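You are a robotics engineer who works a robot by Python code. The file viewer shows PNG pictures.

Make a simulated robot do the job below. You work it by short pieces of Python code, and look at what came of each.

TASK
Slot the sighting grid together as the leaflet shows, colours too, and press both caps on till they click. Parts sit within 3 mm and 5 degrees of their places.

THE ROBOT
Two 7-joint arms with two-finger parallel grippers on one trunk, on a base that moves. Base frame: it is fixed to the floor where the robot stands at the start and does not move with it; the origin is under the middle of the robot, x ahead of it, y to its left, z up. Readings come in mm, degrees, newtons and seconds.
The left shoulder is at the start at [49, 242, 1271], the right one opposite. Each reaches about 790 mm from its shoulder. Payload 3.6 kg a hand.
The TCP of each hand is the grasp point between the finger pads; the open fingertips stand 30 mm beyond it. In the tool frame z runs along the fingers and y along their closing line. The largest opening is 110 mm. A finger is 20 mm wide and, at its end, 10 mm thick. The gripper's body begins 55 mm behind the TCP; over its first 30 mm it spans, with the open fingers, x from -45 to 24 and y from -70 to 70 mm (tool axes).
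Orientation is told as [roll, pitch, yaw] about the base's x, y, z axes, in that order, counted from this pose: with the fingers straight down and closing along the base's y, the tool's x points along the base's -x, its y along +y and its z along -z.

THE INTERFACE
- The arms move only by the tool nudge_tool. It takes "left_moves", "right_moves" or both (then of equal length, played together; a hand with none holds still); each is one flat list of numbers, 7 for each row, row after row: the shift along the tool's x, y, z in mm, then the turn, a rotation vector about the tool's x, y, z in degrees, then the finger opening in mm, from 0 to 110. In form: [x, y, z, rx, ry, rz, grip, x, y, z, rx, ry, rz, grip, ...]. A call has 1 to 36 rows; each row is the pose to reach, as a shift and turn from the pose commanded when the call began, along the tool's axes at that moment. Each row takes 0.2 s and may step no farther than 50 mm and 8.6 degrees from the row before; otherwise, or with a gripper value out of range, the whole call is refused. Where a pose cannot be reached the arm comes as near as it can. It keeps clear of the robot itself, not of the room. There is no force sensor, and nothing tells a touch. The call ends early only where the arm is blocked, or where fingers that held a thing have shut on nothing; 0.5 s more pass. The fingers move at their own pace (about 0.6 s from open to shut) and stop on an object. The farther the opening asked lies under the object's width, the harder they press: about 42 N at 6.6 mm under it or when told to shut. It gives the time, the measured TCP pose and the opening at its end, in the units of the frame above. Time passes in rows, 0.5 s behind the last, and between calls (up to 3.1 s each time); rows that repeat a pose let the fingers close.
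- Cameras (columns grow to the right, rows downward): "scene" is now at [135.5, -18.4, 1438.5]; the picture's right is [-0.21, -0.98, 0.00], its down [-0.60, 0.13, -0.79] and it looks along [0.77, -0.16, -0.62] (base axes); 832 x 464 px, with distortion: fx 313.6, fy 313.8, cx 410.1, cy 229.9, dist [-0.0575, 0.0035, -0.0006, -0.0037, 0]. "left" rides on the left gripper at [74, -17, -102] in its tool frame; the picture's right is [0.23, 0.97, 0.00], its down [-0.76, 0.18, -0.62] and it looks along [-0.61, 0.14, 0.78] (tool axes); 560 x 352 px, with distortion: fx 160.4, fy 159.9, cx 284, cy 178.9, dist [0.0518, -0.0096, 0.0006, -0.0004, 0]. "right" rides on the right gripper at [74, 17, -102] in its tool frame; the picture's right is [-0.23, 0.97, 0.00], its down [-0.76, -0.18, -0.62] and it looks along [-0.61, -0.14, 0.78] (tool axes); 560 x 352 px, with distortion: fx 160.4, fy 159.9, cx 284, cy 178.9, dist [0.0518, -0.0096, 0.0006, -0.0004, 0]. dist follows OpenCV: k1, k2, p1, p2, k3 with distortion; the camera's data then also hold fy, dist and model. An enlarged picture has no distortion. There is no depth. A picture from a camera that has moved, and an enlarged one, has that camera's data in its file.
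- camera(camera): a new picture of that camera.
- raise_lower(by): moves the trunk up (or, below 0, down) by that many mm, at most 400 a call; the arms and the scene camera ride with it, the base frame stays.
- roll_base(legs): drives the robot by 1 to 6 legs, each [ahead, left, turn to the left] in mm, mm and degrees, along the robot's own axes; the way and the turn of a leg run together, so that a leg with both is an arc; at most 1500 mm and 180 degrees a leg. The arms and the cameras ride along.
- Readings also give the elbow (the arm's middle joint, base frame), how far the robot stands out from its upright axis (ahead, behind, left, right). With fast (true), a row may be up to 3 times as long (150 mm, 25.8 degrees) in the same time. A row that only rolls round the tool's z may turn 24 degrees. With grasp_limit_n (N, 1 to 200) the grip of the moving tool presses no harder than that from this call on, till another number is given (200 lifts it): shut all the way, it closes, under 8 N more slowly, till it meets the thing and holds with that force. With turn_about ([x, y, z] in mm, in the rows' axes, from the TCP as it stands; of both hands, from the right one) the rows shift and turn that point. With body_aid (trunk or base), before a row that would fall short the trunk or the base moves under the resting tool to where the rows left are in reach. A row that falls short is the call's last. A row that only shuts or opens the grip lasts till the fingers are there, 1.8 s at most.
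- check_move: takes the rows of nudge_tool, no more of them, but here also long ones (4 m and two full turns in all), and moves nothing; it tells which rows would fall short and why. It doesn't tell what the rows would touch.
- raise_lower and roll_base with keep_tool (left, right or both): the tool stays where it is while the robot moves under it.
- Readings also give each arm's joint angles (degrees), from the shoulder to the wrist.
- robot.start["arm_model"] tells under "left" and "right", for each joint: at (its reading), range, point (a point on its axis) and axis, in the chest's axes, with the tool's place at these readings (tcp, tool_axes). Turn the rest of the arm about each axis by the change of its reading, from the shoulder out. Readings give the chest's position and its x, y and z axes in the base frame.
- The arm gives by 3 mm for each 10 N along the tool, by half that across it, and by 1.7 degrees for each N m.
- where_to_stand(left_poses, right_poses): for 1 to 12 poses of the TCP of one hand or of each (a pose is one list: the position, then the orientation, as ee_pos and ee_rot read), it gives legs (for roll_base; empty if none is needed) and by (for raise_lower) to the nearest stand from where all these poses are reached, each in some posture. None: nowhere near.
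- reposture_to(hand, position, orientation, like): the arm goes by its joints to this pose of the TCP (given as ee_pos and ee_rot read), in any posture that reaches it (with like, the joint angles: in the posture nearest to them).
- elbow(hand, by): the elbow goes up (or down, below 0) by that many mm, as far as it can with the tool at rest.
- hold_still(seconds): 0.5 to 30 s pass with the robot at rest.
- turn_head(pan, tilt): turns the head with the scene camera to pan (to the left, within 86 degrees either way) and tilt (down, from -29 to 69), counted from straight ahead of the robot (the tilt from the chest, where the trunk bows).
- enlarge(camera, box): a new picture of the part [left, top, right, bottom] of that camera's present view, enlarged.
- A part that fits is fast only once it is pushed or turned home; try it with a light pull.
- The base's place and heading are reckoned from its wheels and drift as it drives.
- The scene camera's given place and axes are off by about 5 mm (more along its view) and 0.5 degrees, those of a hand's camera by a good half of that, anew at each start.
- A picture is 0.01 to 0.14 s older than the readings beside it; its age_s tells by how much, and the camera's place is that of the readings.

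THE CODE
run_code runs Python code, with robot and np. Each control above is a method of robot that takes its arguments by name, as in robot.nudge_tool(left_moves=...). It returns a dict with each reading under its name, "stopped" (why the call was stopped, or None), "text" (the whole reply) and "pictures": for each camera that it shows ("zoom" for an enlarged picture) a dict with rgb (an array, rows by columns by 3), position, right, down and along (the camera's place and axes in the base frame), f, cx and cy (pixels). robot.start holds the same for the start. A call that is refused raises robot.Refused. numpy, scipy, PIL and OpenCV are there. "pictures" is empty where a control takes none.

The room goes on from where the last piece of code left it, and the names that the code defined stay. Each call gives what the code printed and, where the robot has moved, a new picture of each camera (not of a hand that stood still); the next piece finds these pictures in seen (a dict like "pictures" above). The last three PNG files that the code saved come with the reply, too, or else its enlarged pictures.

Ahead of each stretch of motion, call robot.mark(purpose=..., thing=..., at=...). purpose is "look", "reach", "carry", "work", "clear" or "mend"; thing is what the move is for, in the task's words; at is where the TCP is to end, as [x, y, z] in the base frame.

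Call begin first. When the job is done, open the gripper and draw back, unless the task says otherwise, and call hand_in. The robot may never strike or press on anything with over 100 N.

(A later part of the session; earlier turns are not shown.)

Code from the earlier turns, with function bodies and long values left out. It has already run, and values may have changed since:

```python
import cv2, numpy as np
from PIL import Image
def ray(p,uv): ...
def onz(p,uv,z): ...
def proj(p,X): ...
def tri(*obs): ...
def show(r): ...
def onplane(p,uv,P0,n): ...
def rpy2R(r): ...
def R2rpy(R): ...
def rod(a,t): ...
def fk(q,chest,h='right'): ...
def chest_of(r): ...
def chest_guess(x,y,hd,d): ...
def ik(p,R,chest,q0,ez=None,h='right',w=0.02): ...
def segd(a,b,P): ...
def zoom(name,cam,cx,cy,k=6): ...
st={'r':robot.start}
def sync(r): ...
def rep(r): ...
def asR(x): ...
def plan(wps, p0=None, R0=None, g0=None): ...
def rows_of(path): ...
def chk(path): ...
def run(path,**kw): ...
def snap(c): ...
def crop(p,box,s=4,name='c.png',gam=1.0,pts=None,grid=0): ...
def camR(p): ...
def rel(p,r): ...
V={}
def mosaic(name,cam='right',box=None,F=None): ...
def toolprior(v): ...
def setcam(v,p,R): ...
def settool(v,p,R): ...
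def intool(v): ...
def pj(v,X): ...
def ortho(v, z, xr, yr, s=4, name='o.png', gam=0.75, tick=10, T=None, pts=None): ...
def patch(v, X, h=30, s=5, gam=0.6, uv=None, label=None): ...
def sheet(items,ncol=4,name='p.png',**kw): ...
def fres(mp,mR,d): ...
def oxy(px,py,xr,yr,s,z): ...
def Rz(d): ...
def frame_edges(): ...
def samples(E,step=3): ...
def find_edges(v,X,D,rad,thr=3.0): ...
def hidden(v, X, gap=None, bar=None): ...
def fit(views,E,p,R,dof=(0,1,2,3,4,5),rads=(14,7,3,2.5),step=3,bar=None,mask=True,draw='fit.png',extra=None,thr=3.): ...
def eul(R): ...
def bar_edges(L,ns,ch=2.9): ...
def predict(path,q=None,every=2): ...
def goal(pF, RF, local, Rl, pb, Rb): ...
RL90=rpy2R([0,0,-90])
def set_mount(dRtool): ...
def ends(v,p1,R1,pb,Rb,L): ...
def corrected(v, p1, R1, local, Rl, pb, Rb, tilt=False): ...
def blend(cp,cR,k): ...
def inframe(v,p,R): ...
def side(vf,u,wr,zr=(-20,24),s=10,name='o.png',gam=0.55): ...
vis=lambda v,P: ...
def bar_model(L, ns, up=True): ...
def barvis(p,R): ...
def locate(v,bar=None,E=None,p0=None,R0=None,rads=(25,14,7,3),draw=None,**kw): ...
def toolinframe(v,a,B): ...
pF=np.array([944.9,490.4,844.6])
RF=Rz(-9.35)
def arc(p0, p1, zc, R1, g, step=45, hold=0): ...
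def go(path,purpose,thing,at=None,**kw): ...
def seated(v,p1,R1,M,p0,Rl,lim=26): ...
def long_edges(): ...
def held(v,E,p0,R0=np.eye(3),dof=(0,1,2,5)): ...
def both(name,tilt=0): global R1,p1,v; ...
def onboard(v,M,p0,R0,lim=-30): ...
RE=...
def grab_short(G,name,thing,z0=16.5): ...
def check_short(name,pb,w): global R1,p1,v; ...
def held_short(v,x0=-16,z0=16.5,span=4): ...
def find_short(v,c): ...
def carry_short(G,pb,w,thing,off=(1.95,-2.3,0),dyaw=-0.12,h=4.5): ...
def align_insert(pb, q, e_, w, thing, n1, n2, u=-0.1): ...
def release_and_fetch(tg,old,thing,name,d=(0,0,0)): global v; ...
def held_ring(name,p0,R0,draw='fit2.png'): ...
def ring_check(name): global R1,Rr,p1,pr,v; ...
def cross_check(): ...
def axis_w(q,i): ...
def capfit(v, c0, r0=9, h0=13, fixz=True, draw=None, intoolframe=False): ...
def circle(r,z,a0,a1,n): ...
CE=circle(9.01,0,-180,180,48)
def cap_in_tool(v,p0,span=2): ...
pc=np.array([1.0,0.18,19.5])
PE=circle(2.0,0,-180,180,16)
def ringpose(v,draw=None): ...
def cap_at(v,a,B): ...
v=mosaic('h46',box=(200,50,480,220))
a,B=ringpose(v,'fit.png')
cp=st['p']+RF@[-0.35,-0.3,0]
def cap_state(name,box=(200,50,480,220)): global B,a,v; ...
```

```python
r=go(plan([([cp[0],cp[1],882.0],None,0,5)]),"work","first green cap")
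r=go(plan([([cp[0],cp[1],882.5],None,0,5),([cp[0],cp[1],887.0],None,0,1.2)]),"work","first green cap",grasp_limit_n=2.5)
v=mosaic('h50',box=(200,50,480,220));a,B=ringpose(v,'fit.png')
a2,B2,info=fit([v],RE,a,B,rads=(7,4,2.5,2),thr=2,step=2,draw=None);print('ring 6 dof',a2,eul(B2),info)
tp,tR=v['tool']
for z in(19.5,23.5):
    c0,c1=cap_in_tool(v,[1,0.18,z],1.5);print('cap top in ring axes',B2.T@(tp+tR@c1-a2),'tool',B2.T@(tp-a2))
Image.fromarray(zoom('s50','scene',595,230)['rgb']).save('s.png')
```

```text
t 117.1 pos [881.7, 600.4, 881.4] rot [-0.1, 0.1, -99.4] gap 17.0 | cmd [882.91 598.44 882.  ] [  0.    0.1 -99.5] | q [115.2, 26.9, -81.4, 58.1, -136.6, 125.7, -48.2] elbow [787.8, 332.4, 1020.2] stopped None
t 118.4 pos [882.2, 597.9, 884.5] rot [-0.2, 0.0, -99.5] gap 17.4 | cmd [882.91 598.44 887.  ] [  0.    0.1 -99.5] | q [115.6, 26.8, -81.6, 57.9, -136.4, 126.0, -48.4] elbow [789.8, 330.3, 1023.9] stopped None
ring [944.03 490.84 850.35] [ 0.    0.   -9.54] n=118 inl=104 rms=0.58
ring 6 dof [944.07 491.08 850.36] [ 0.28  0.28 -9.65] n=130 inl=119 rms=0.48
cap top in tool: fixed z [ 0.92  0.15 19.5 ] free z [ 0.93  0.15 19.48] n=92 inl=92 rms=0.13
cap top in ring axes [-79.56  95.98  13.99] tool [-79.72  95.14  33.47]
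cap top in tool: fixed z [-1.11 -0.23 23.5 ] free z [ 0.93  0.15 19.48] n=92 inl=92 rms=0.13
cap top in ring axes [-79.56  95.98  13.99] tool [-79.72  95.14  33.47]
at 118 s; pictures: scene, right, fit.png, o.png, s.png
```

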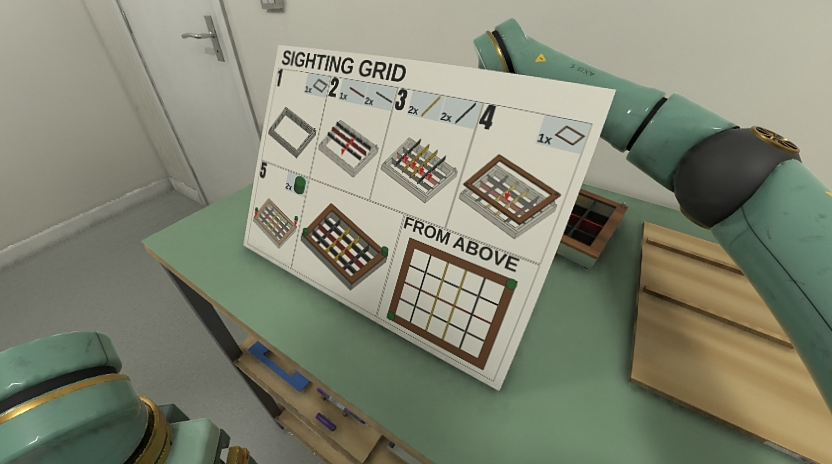

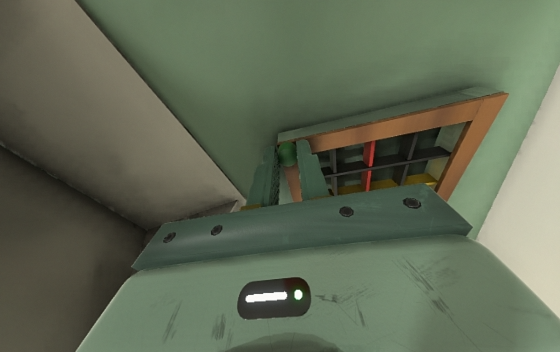

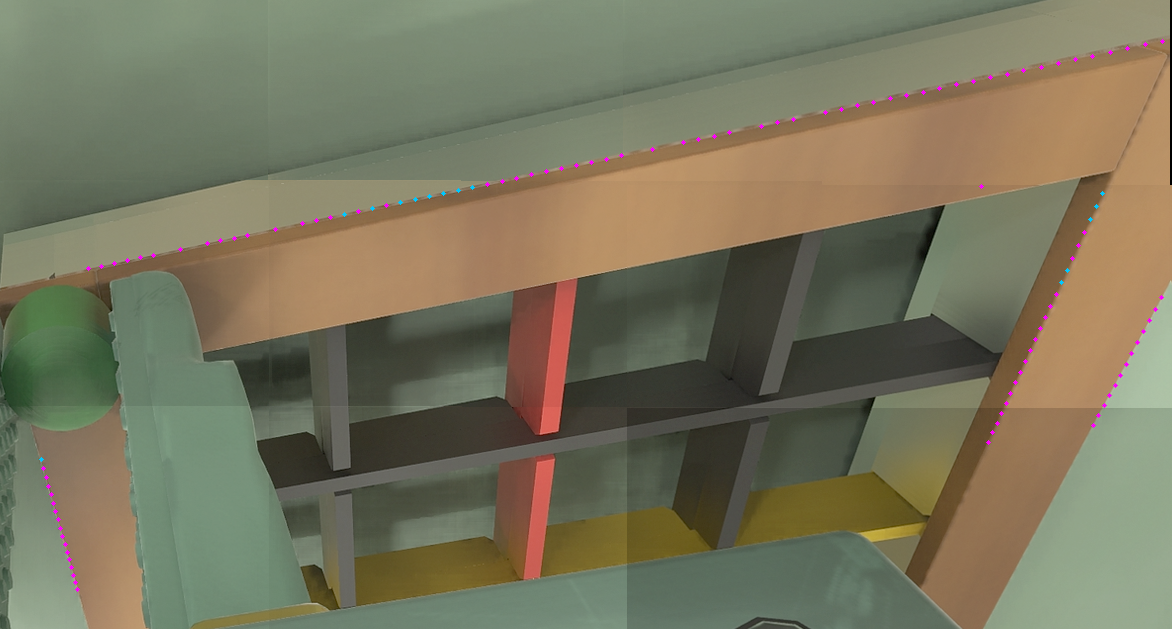

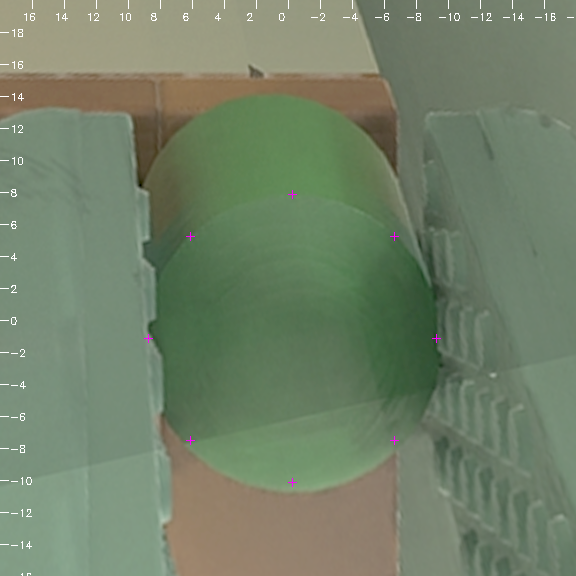

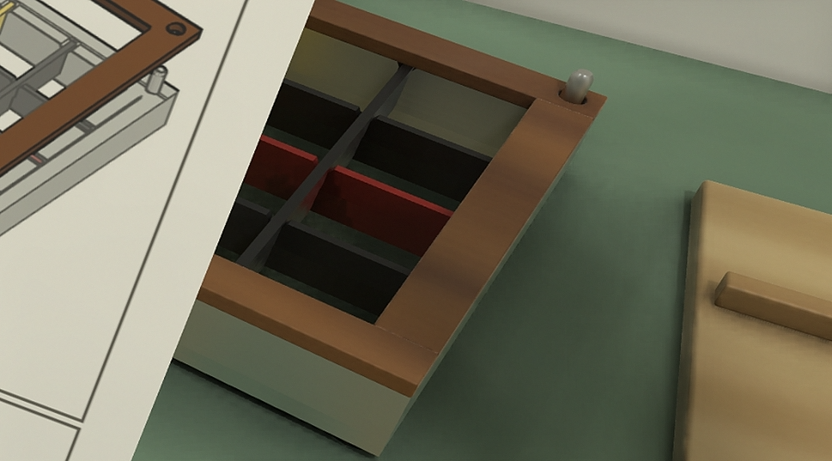

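```python
P=np.array([cp[0],cp[1],881.8])
r=go(plan([(P,None,0,2.6),(P,None,34),(P+[0,0,30],None,34,15)]),"clear","first green cap",grasp_limit_n=200)
tg=np.array([725.5,108,884])
pth=plan([([884,560,916],[0,0,-99.5],34,45),([888,410,916],None,34,48),([tg[0]+14,tg[1]+24,912],None,34,48),(tg+[2,4,10],None,None,32),(tg+[0,0,2],None,None),(tg,None,None)])
predict(pth,every=3)
v=mosaic('h51',box=(200,50,480,220))
a,B,info=fit([v],RE,pF+[0,-1,5],RF,dof=(0,1,2,5),rads=(9,5,3,2),thr=2,step=2);print('ring',a,eul(B),info)
w=inframe(v,a,B);print(fit([w],CE,[-79.4,98.2,13.6],np.eye(3),dof=(0,1,2),rads=(6,3,2),mask=False,thr=1,draw=None)[::2])
print('cap1',fit([V['h44']],CE,[724.8,108.5,843.2],np.eye(3),dof=(0,1),rads=(14,8,4,2),mask=False,thr=1,draw=None)[::2])
r=go(pth,"reach","second green cap",at=tg-[0,0,21])
v=mosaic('h52',box=(200,80,380,215));print('tool',v['prior'][0],R2rpy(v['prior'][1]))
tp,tR=v['tool'];c0,c1=cap_in_tool(v,tR.T@(np.array([725,108.8,843.7])-tp),3);print(tp+tR@c1)
```

```text
t 120.0 pos [882.5, 598.5, 912.6] rot [-0.2, 0.0, -99.4] gap 34.0 | cmd [882.91 598.44 911.8 ] [  0.    0.1 -99.5] | q [119.2, 26.0, -83.3, 56.0, -135.5, 128.7, -50.8] elbow [783.8, 332.7, 1039.5] stopped None
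0 [ 119.   34.  -83.   67. -135.  130.  -49.] 0.0 elbow [ 801.  291. 1038.] leaf 99
3 [ 119.   55.  -82.   89. -134.  133.  -49.] 0.0 elbow [ 813.  178. 1029.] leaf 133
6 [ 121.   77.  -80.  113. -131.  136.  -49.] 0.0 elbow [ 781.   63. 1017.] leaf 153
9 [ 122.  103.  -76.  132. -131.  143.  -60.] 0.0 elbow [695. -42. 994.] leaf 241
12 [ 120.  129.  -72.  141. -130.  143.  -78.] 0.0 elbow [ 565. -102.  976.] leaf 295
14 [ 121.  131.  -74.  141. -130.  141.  -78.] 0.0 elbow [ 556. -103.  971.] leaf 295
ring [945.69 489.52 849.52] [ 0.    0.   -9.34] n=295 inl=290 rms=0.47
(array([-79.4 ,  98.37,  13.91]), 'n=139 inl=135 rms=0.22')
cap1 (array([725.57, 109.17, 843.2 ]), 'n=140 inl=138 rms=0.33')
t 123.3 pos [726.7, 107.5, 882.4] rot [-0.2, 0.0, -99.4] gap 34.0 | cmd [725.5 108.  884. ] [  0.    0.  -99.5] | q [116.4, 131.4, -73.0, 140.9, -125.5, 134.7, -74.3] elbow [552.5, -103.5, 986.3] stopped None
tool [726.85 107.04 882.52] [ -0.23   0.02 -99.43]
cap top in tool: fixed z [ 0.97 -1.5  38.83] free z [ 0.4  -1.63 39.99] n=144 inl=144 rms=0.13
[725.15 107.74 842.54]
at 123 s; pictures: scene, right, fit.png, o.png
```

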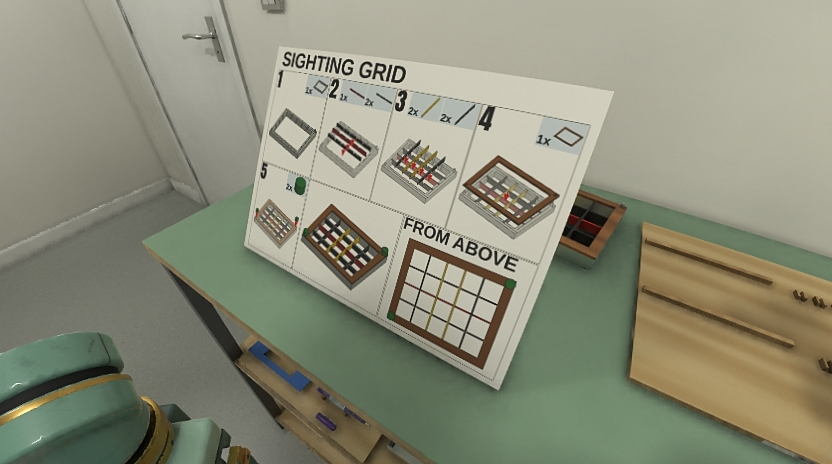

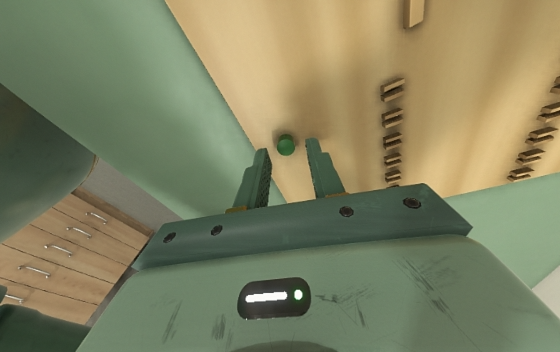

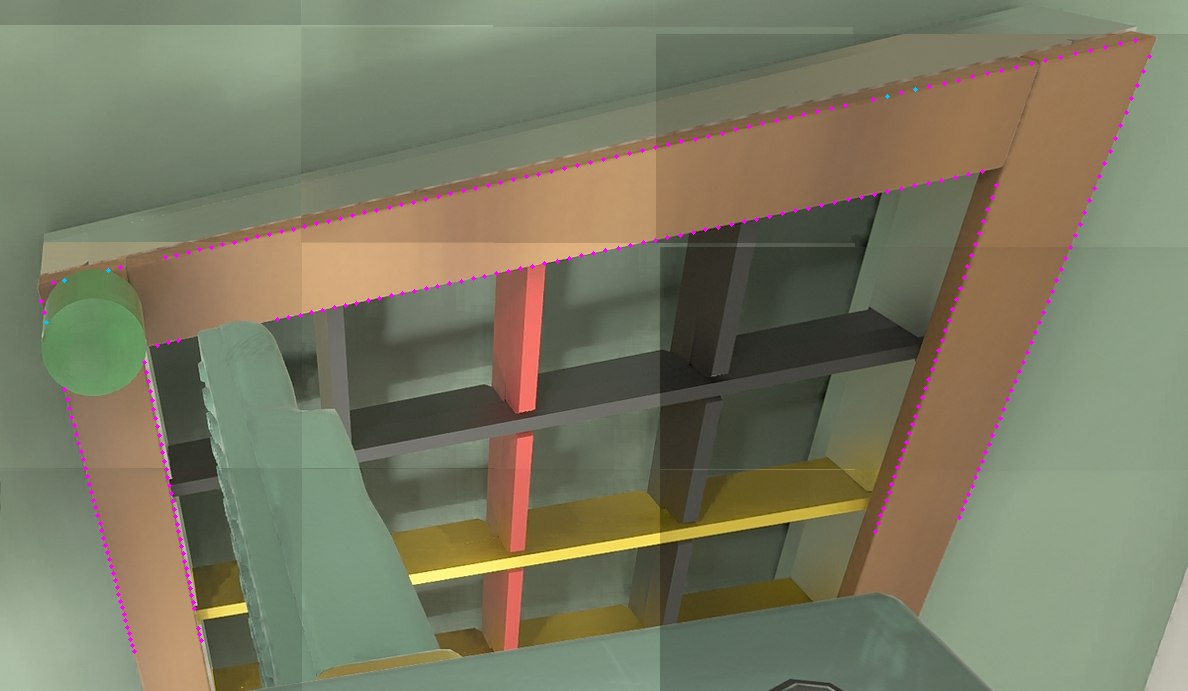

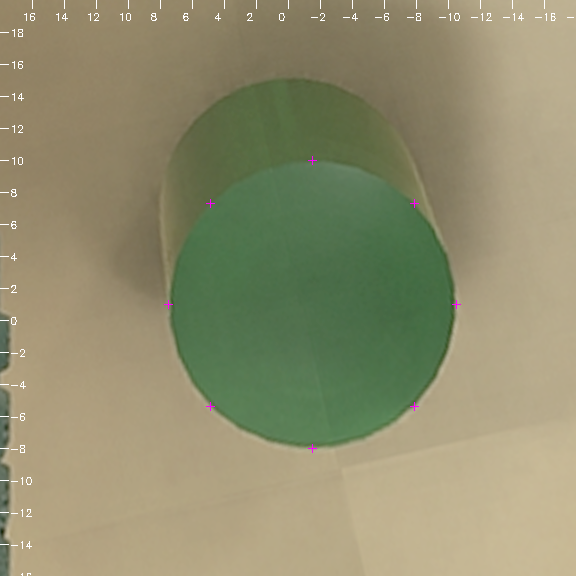

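```python
G=np.array([724.2,108.5,863.5])
r=go(plan([(G+[0,0,12],None,None,12),(G+[0,0,2],None,None,5),(G,None,None),(G,None,0)]),"reach","second green cap")
v=mosaic('h53',box=(230,110,340,190))
c0,pc=cap_in_tool(v,[0,0.2,19.7])
assert 16<r['right_finger_gap']<18.2 and abs(pc[0])<3 and abs(pc[2]-19.7)<2
pF=np.array([945.4,489.7,844.6])
gp,_=goal(pF,RF,[80,-98,14+24+13],RL90,pc,np.eye(3));gp=gp+[1.3,-0.5,0];print(gp)
pth=plan([(G+[0,0,30],None,0,15),([G[0]+14,G[1]+14,916],None,0,45),([gp[0]-14,gp[1]-14,920],[0,0,-99.5],0,47),(gp+[-3,-3,2],None,0,45),(gp+[-.7,-.7,0.5],None,0),(gp,None,0)])
r=go(pth,"carry","second green cap",at=gp-[0,0,33])
BX=(60,0,360,205)
v=mosaic('h54',box=BX);print('tool',v['prior'][0],R2rpy(v['prior'][1]))
c0,c1=cap_in_tool(v,pc,0.5)
a,B=ringpose(v,'fit.png');c=cap_at(v,a,B)
ortho(inframe(v,a,B),8.85,(64,96),(-114,-82),16,'o.png',tick=2,pts=[(80,-98)])
Image.fromarray(zoom('s54','scene',600,205)['rgb']).save('s.png')
```

```text
t 125.3 pos [726.0, 109.8, 863.4] rot [-0.3, 0.0, -99.5] gap 16.5 | cmd [724.2 108.5 863.5] [  0.    0.  -99.5] | q [118.8, 132.2, -78.7, 142.4, -127.9, 132.3, -72.6] elbow [548.6, -103.6, 976.9] stopped None
cap top in tool: fixed z [-0.46  0.14 19.7 ] free z [-0.45  0.15 19.68] n=90 inl=89 rms=0.22
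[1009.64  379.97  915.28]
t 128.4 pos [1010.4, 379.9, 915.4] rot [-0.2, 0.0, -99.5] gap 16.5 | cmd [1009.64  379.97  915.28] [  0.    0.  -99.5] | q [120.1, 54.2, -83.1, 59.6, -141.6, 133.1, -78.8] elbow [809.7, 182.2, 1034.3] stopped None
tool [1010.59  379.34  916.64] [ -0.25  -0.   -99.49]
cap top in tool: fixed z [-0.44  0.13 19.68] free z [-0.46  0.13 19.71] n=88 inl=88 rms=0.23
ring [944.15 490.73 850.6 ] [ 0.    0.   -9.43] n=283 inl=277 rms=0.43
cap bottom in ring axes [ 83.8  -99.46  33.37] tool [ 83.79 -99.    66.04] [ -0.25  -0.   -99.49]
at 128 s; pictures: scene, right, fit.png, o.png, s.png
```

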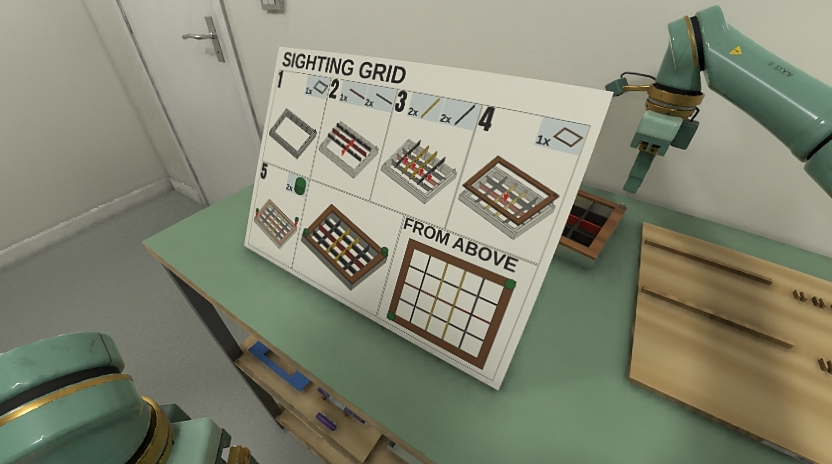

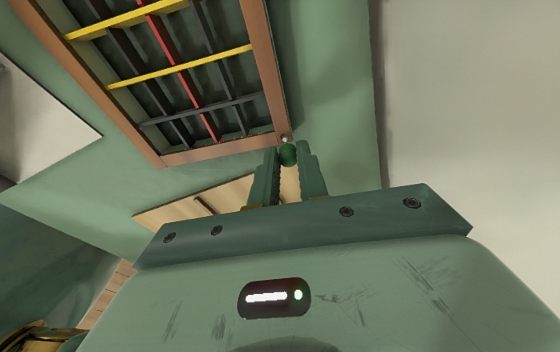

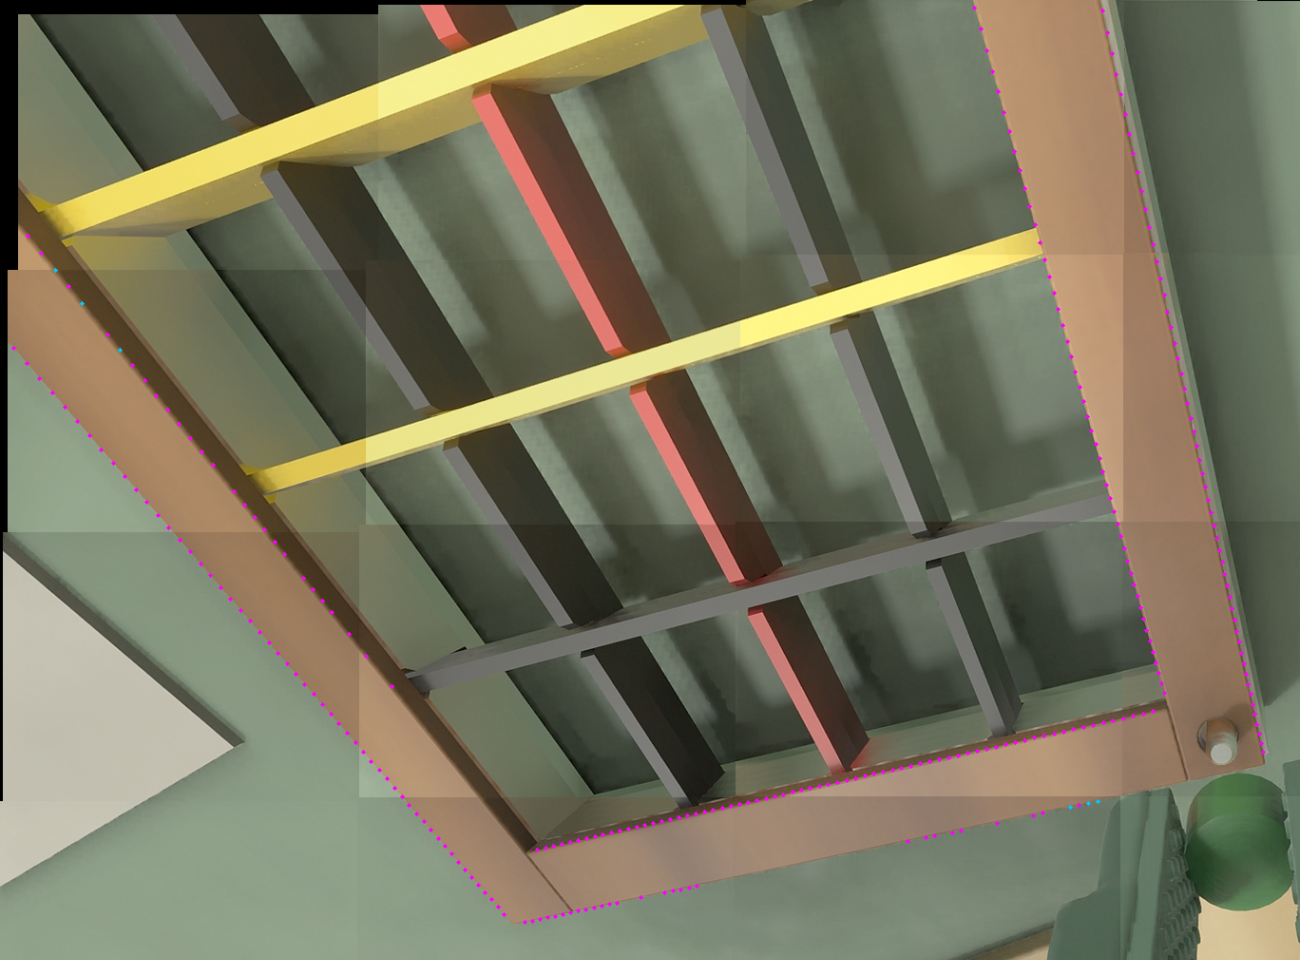

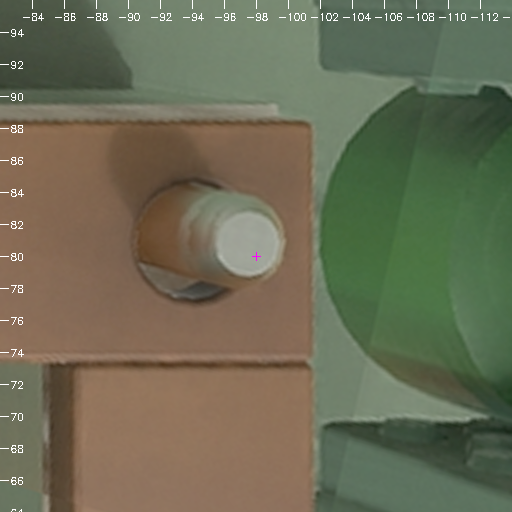

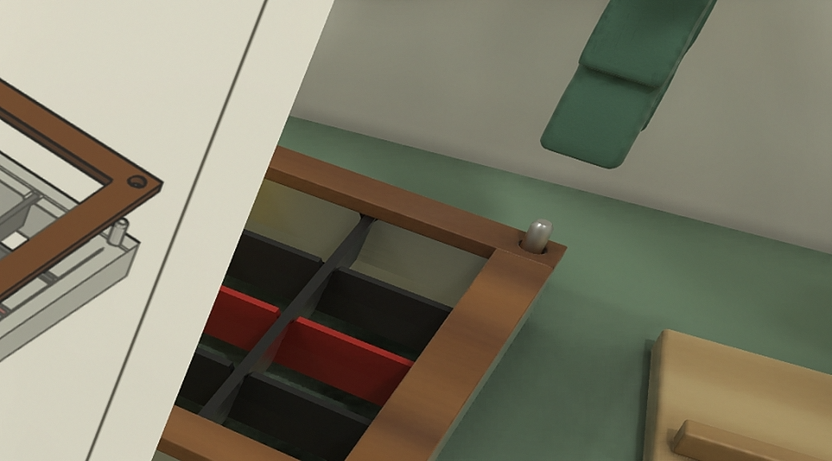

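```python
pin1,_,info=fit([inframe(v,a,B)],PE,[80.85,-97.5,8.85],np.eye(3),dof=(0,1),rads=(3,2),mask=False,thr=1,draw=None);print(pin1,info)
pF=np.array([944.6,490.3,845.2])
def ringpose(v,draw=None):
    ex=lambda v_,P:np.linalg.norm(pj(v_,P@RF.T+pF+[0,0,5])-pj(intool(v_),pc+[0,0,6]),axis=1)>95
    res=[fit([v],RE,pF+[dx,dy,5],RF,dof=(0,1,2,5),rads=(9,5,3,2),thr=2,step=2,draw=None,extra=ex) for dx in(-1.2,0,1.2) for dy in(-1.2,0,1.2)]
    a,B,_=max(res,key=lambda t:int(t[2].split('inl=')[1].split()[0]))
    a,B,info=fit([v],RE,a,B,dof=(0,1,2,5),rads=(2,),thr=2,step=2,draw=draw,extra=ex);print('ring',a,eul(B),info);return a,B
cp=st['p']+RF@((pin1+[0,0,3]-c)*[0.8,0.8,1])
r=go(plan([(cp+[0,0,4],None,0,10),(cp+[0,0,1],None,0),(cp,None,0)]),"carry","second green cap",at=cp-[0,0,12])
v=mosaic('h55',box=BX);a,B=ringpose(v,'fit.png');c=cap_at(v,a,B)
```

```text
[ 80.77 -97.46   8.85] n=48 inl=42 rms=0.27
t 129.5 pos [1008.1, 381.7, 893.2] rot [-0.2, -0.1, -99.5] gap 16.5 | cmd [1007.51  381.94  893.76] [  0.    0.  -99.5] | q [116.3, 55.4, -81.1, 62.7, -140.4, 130.0, -75.0] elbow [814.0, 176.2, 1018.6] stopped None
ring [944.23 489.89 848.85] [ 0.    0.   -9.47] n=258 inl=254 rms=0.35
cap bottom in ring axes [ 80.07 -97.41  11.57] tool [ 80.03 -96.9   44.24] [ -0.18  -0.1  -99.5 ]
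at 130 s; pictures: scene, right, fit.png
```

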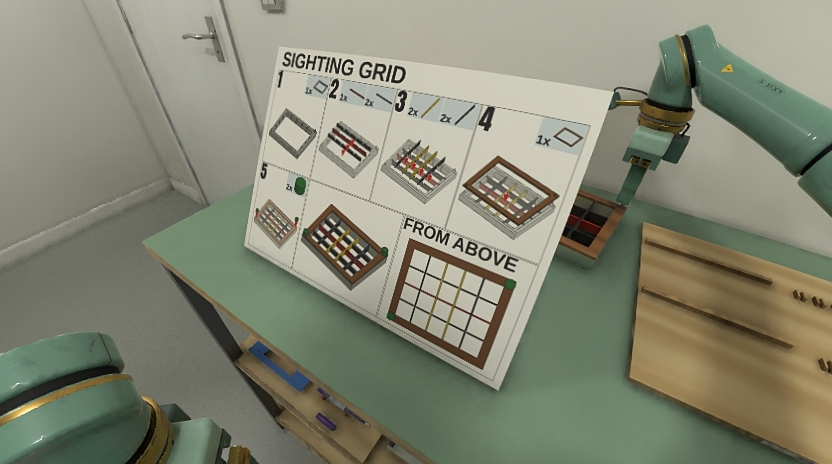

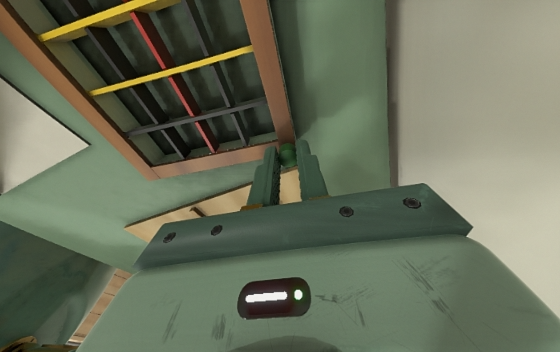

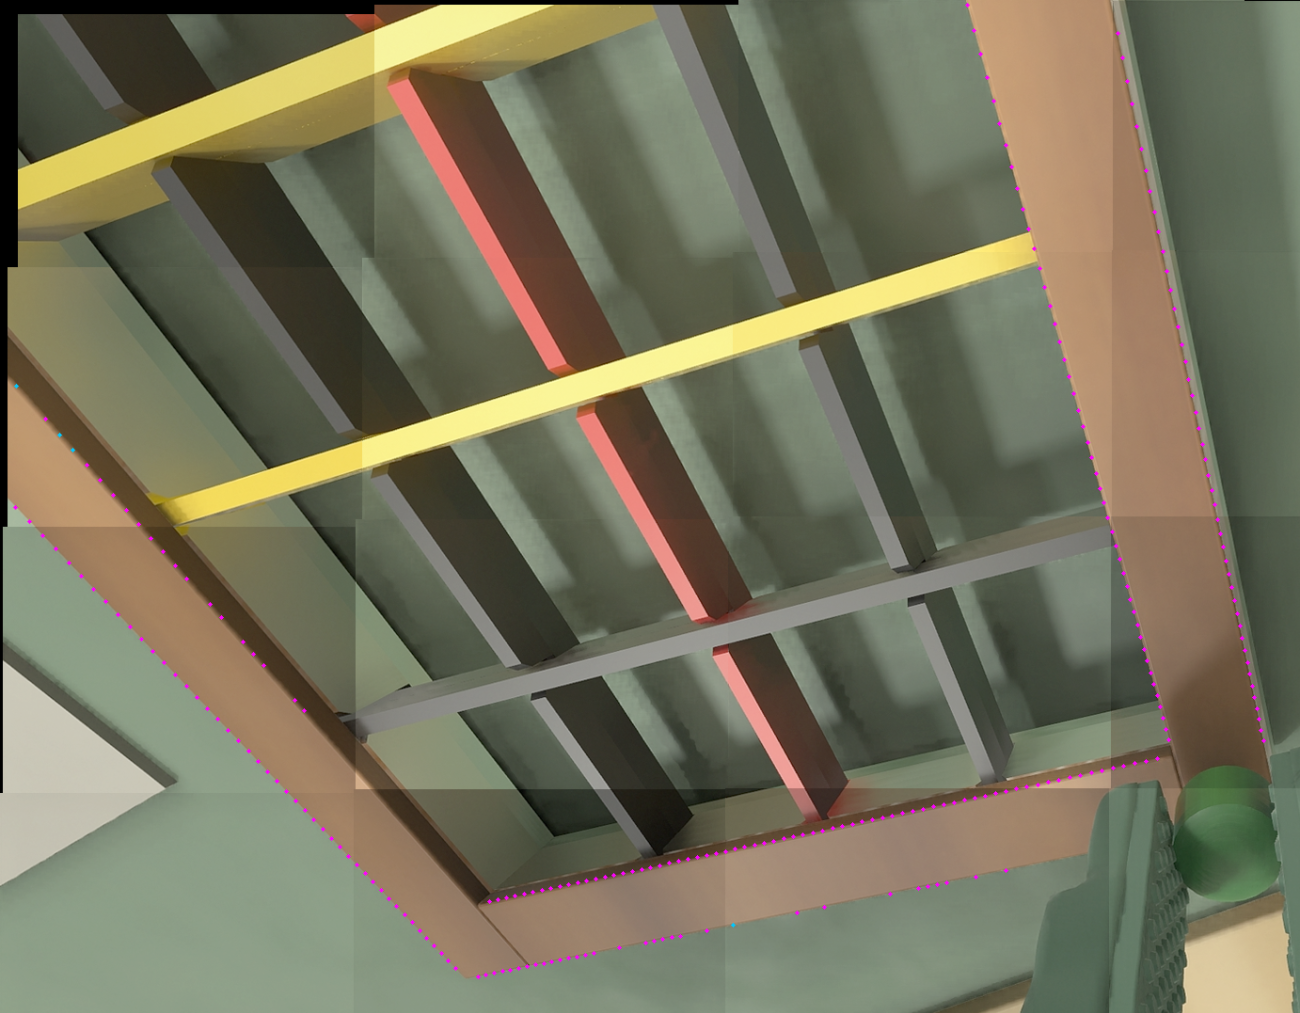

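```python
cp=st['p']+RF@[0.5,0,0]
r=go(plan([(cp-[0,0,1.5],None,0,2),([cp[0],cp[1],873.0],None,0,2.2)]),"work","second green cap")
cap_state('h56',BX)
Image.fromarray(zoom('s56','scene',600,215)['rgb']).save('s.png')
```

```text
t 131.8 pos [1008.1, 381.8, 883.3] rot [0.2, 0.2, -99.7] gap 16.5 | cmd [1008.    381.86  873.  ] [  0.    0.  -99.5] | q [114.2, 55.7, -80.1, 63.1, -139.8, 127.6, -73.3] elbow [811.1, 175.4, 1013.7] stopped None
ring [944.71 490.17 850.64] [ 0.    0.   -9.49] n=248 inl=247 rms=0.42
cap top in tool: fixed z [-0.45  0.16 19.68] free z [-0.41  0.18 19.59] n=91 inl=90 rms=0.22
cap top in ring axes [ 80.65 -97.85  13.09] with fixed depth [ 80.63 -97.9   13.01] tool [ 80.39 -97.5   32.68] [  0.23   0.14 -99.68] cmd z above ring 23.4
at 132 s; pictures: scene, right, fit.png, o.png, s.png
```

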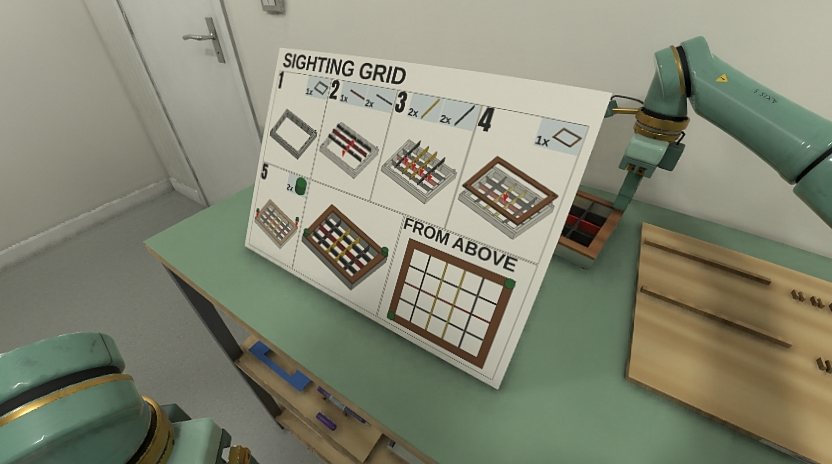

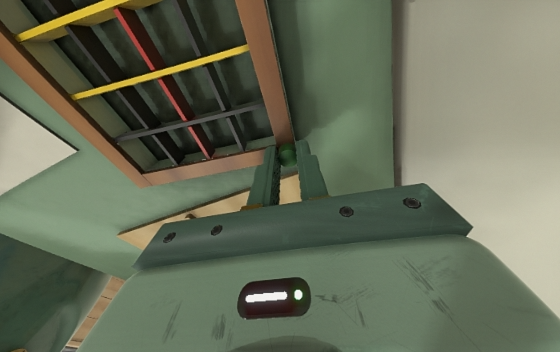

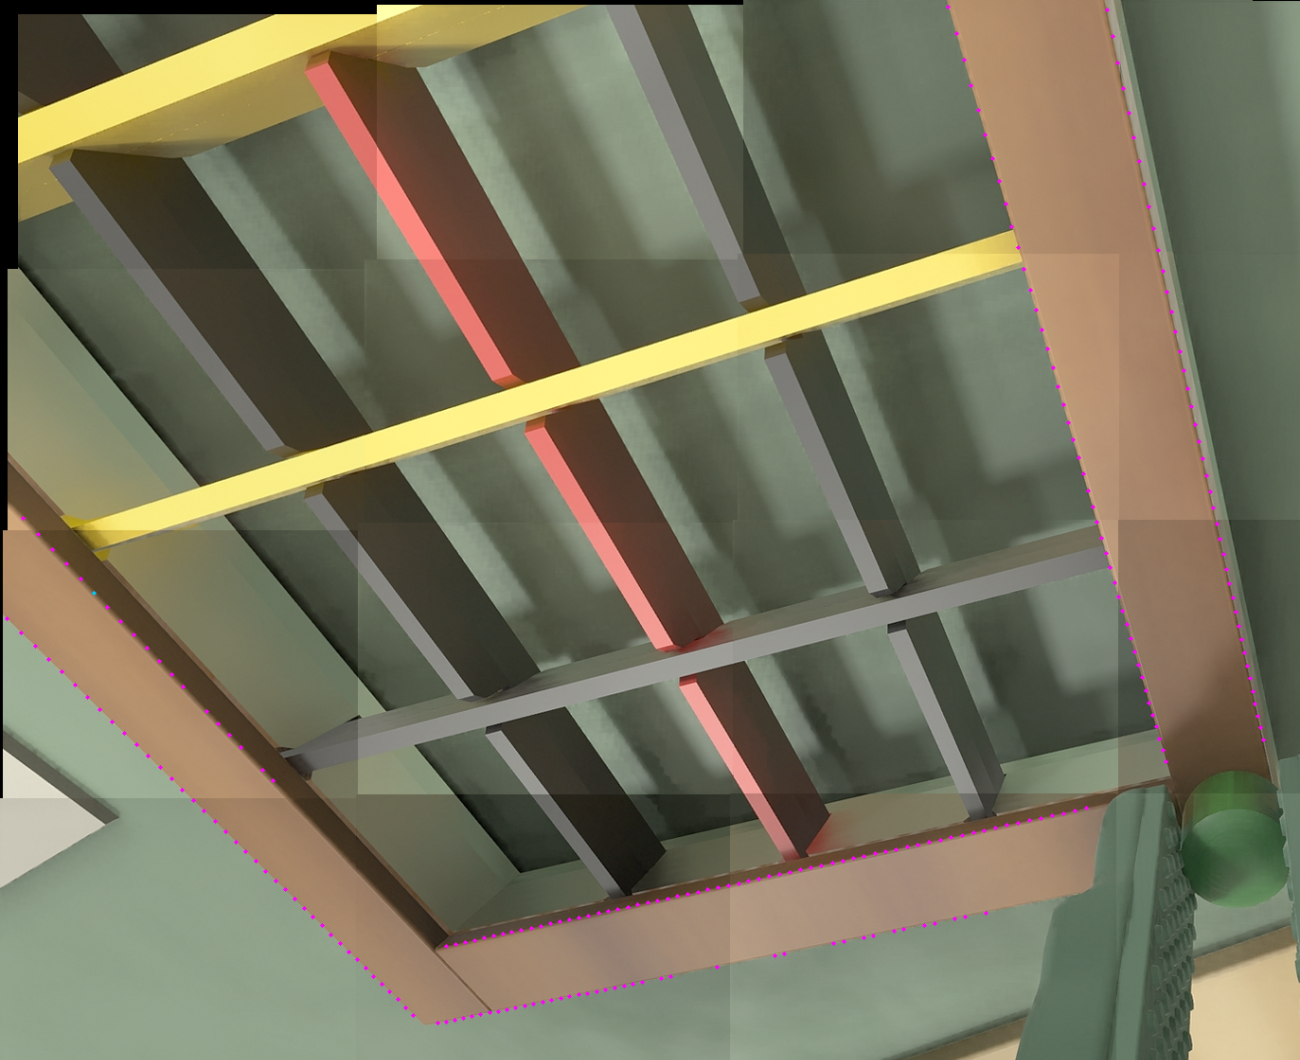

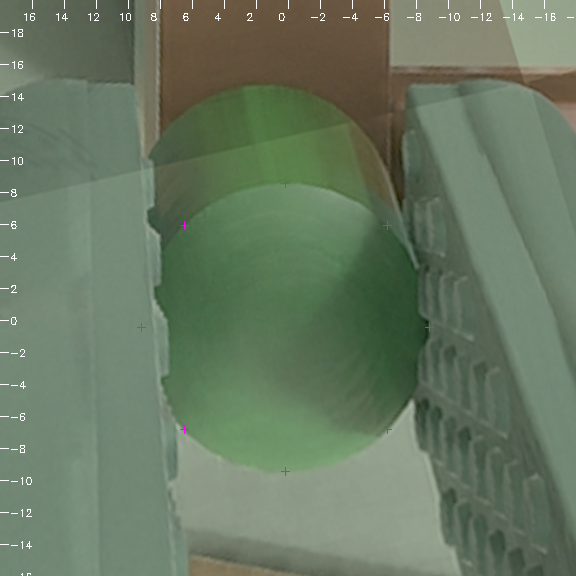

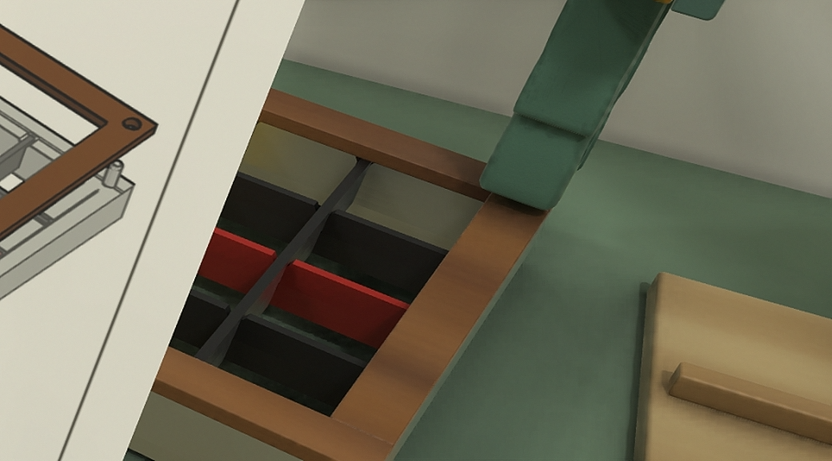

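```python
r=go(plan([([cp[0],cp[1],882.3],None,0,5)]),"work","second green cap")
r=go(plan([([cp[0],cp[1],887.0],None,0,1.2)]),"work","second green cap",grasp_limit_n=2.5)
v=mosaic('h57',box=BX)
# start from the ring's last pose relative to the hand
t0,R0_=V['h56']['tool'];tp,tR=v['tool']
ex=lambda v_,P:np.linalg.norm(P[:,:2]-[80,-98],axis=1)>22
a2,B2,info=fit([v],RE,tp+tR@R0_.T@(a-t0),tR@R0_.T@B,rads=(9,5,3,2),thr=2,step=2,draw='fit.png',extra=ex);print('ring 6 dof',a2,eul(B2),info)
c0,c1=cap_in_tool(v,pc,1.5);print('cap top in ring axes',B2.T@(tp+tR@c1-a2),'tool',B2.T@(tp-a2),'corner z',(a2+B2@[80,-98,0])[2])
Image.fromarray(zoom('s57','scene',600,215)['rgb']).save('s.png')
```

```text
t 132.5 pos [1008.3, 382.0, 883.3] rot [0.0, -0.2, -99.6] gap 16.5 | cmd [1008.    381.86  882.3 ] [  0.    0.  -99.5] | q [114.8, 55.6, -80.6, 63.2, -139.9, 128.3, -73.6] elbow [815.6, 176.2, 1012.3] stopped None
t 133.6 pos [1009.3, 384.8, 886.0] rot [0.0, 0.0, -99.4] gap 17.3 | cmd [1008.    381.86  887.  ] [  0.    0.  -99.5] | q [115.1, 55.4, -80.7, 62.9, -139.7, 128.4, -74.0] elbow [815.5, 176.0, 1016.8] stopped None
ring 6 dof [945.01 492.18 852.59] [ 0.18 -0.27 -9.27] n=225 inl=206 rms=0.31
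cap top in tool: fixed z [-0.54  0.18 19.68] free z [-0.43  0.2  19.49] n=92 inl=92 rms=0.21
cap top in ring axes [ 80.74 -97.21  14.07] tool [ 80.63 -96.72  33.56] corner z 852.6505835933801
at 134 s; pictures: scene, right, fit.png, o.png, s.png
```

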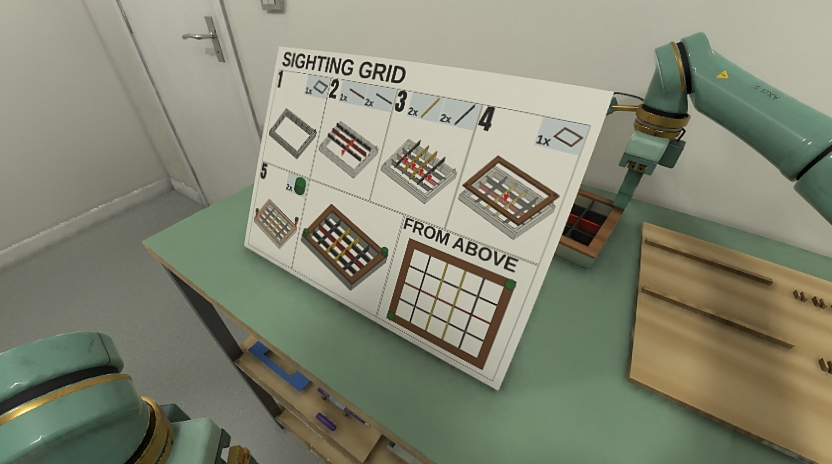

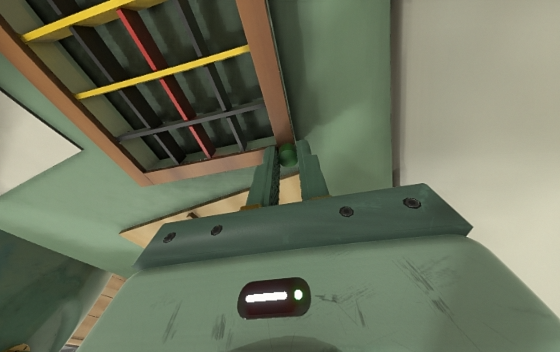

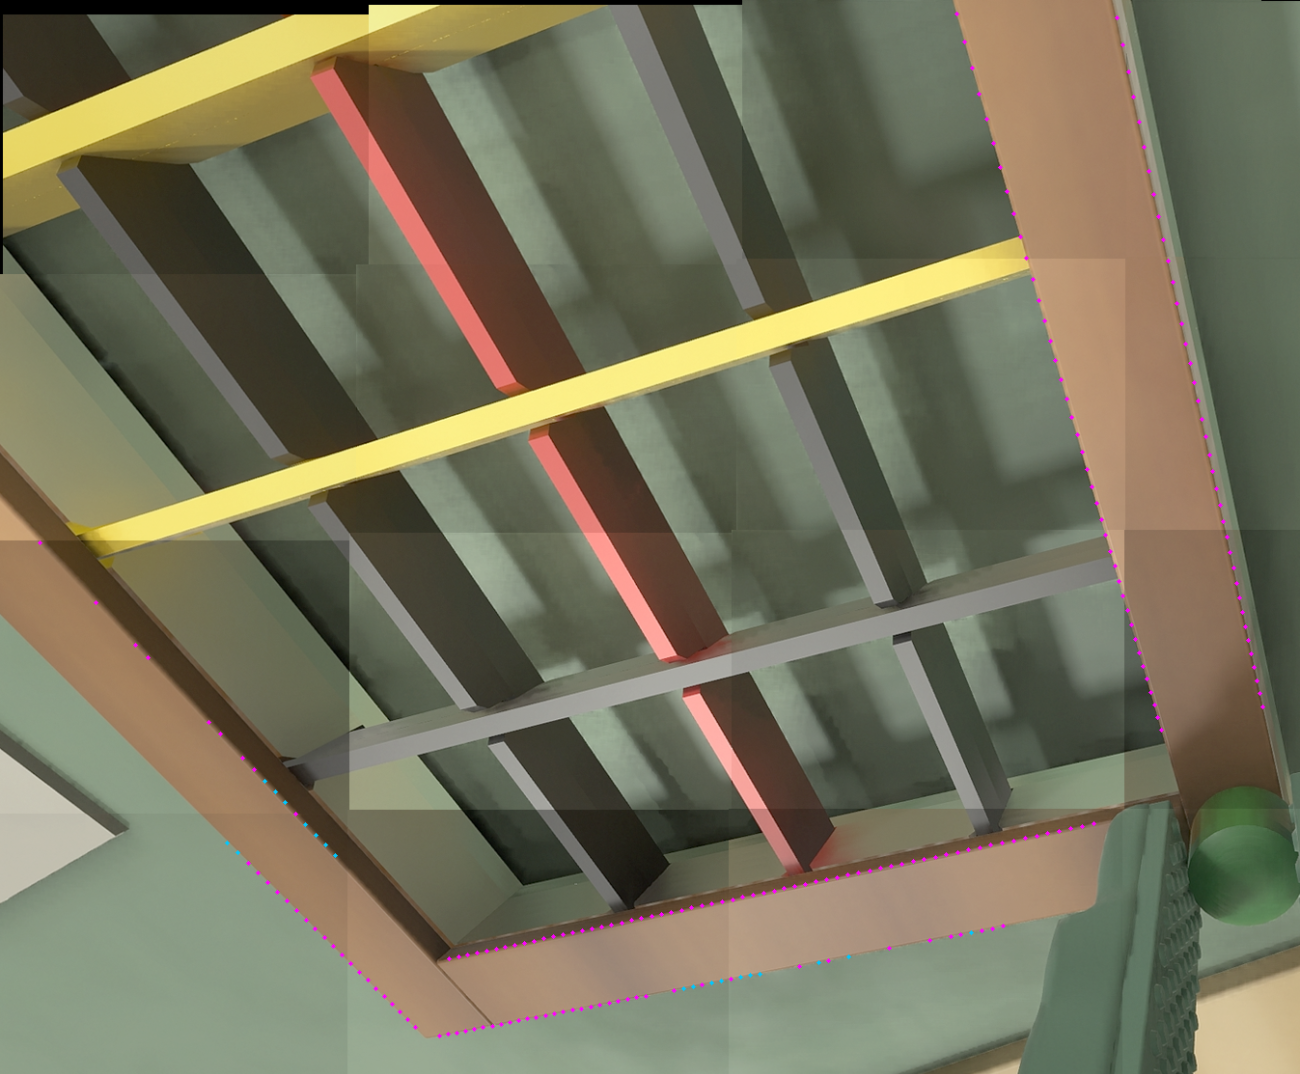

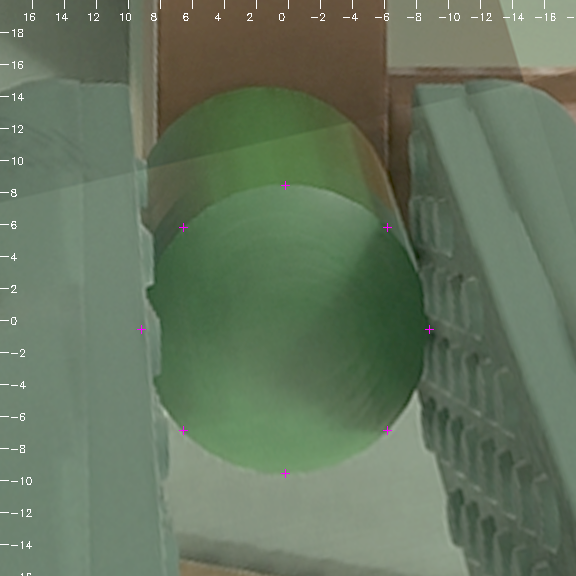

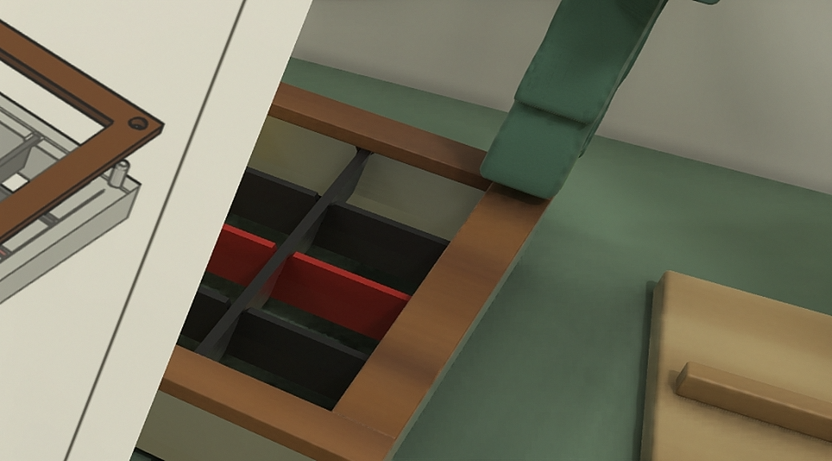

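```python
P=np.array([cp[0],cp[1],882.3])
pth=plan([(P,None,0,2.4),(P,None,40),(P+[0,0,32],None,40,16),([950,330,1000],[0,0,-165],70,40)])
predict(pth,every=4)
r=go(pth,"clear","finished sighting grid",grasp_limit_n=200)
v=mosaic('h58',box=(20,0,290,200))
best=max([fit([v],RE,[945+dx,490+dy,849.8],RF,dof=(0,1,2,5),rads=(7,4,3,2),thr=2,step=2,draw=None) for dx in(-2,0,2) for dy in(-2,0,2)],key=lambda t:int(t[2].split('inl=')[1].split()[0]))
a,B,info=best;print('ring',a,eul(B),info)
w=inframe(v,a,B)
for c in([80.7,-97.6,13.5],[-79.4,98.3,13.5]): print('cap',fit([w],CE,c,np.eye(3),dof=(2,),rads=(4,3,2),mask=False,thr=1,draw=None)[::2])
ortho(w,-5.3,(-110,110),(-125,135),4,'o.png',tick=18,pts=[(u,x) for u in(-36,0,36) for x in(-54,-18,18,54)])
Image.fromarray(zoom('s58','scene',595,228)['rgb']).save('s.png')
```

```text
0 [ 115.   56.  -81.   63. -140.  128.  -74.] 0.0 elbow [ 814.  175. 1014.] leaf 240
4 [ 120.   55.  -83.   61. -141.  133.  -77.] 0.0 elbow [ 813.  181. 1031.] leaf 234
8 [ 125.   60.  -81.   71. -148.  145.  -49.] 0.0 elbow [ 808.  148. 1042.] leaf 238
12 [ 132.   64.  -83.   78. -157.  161.  -26.] 0.0 elbow [ 799.  122. 1056.] leaf 244
t 137.1 pos [948.6, 331.8, 1000.8] rot [0.0, 0.1, -164.8] gap 69.3 | cmd [ 950.  330. 1000.] [   0.    0. -165.] | q [144.3, 64.0, -101.2, 78.0, -137.3, 144.9, -13.0] elbow [790.4, 116.2, 1079.5] stopped None
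ring [944.29 491.11 850.95] [ 0.    0.   -9.13] n=602 inl=566 rms=0.44
cap (array([ 80.7 , -97.6 ,  13.19]), 'n=140 inl=140 rms=0.23')
cap (array([-79.4 ,  98.3 ,  13.56]), 'n=137 inl=128 rms=0.54')
at 137 s; pictures: scene, right, o.png, s.png
```

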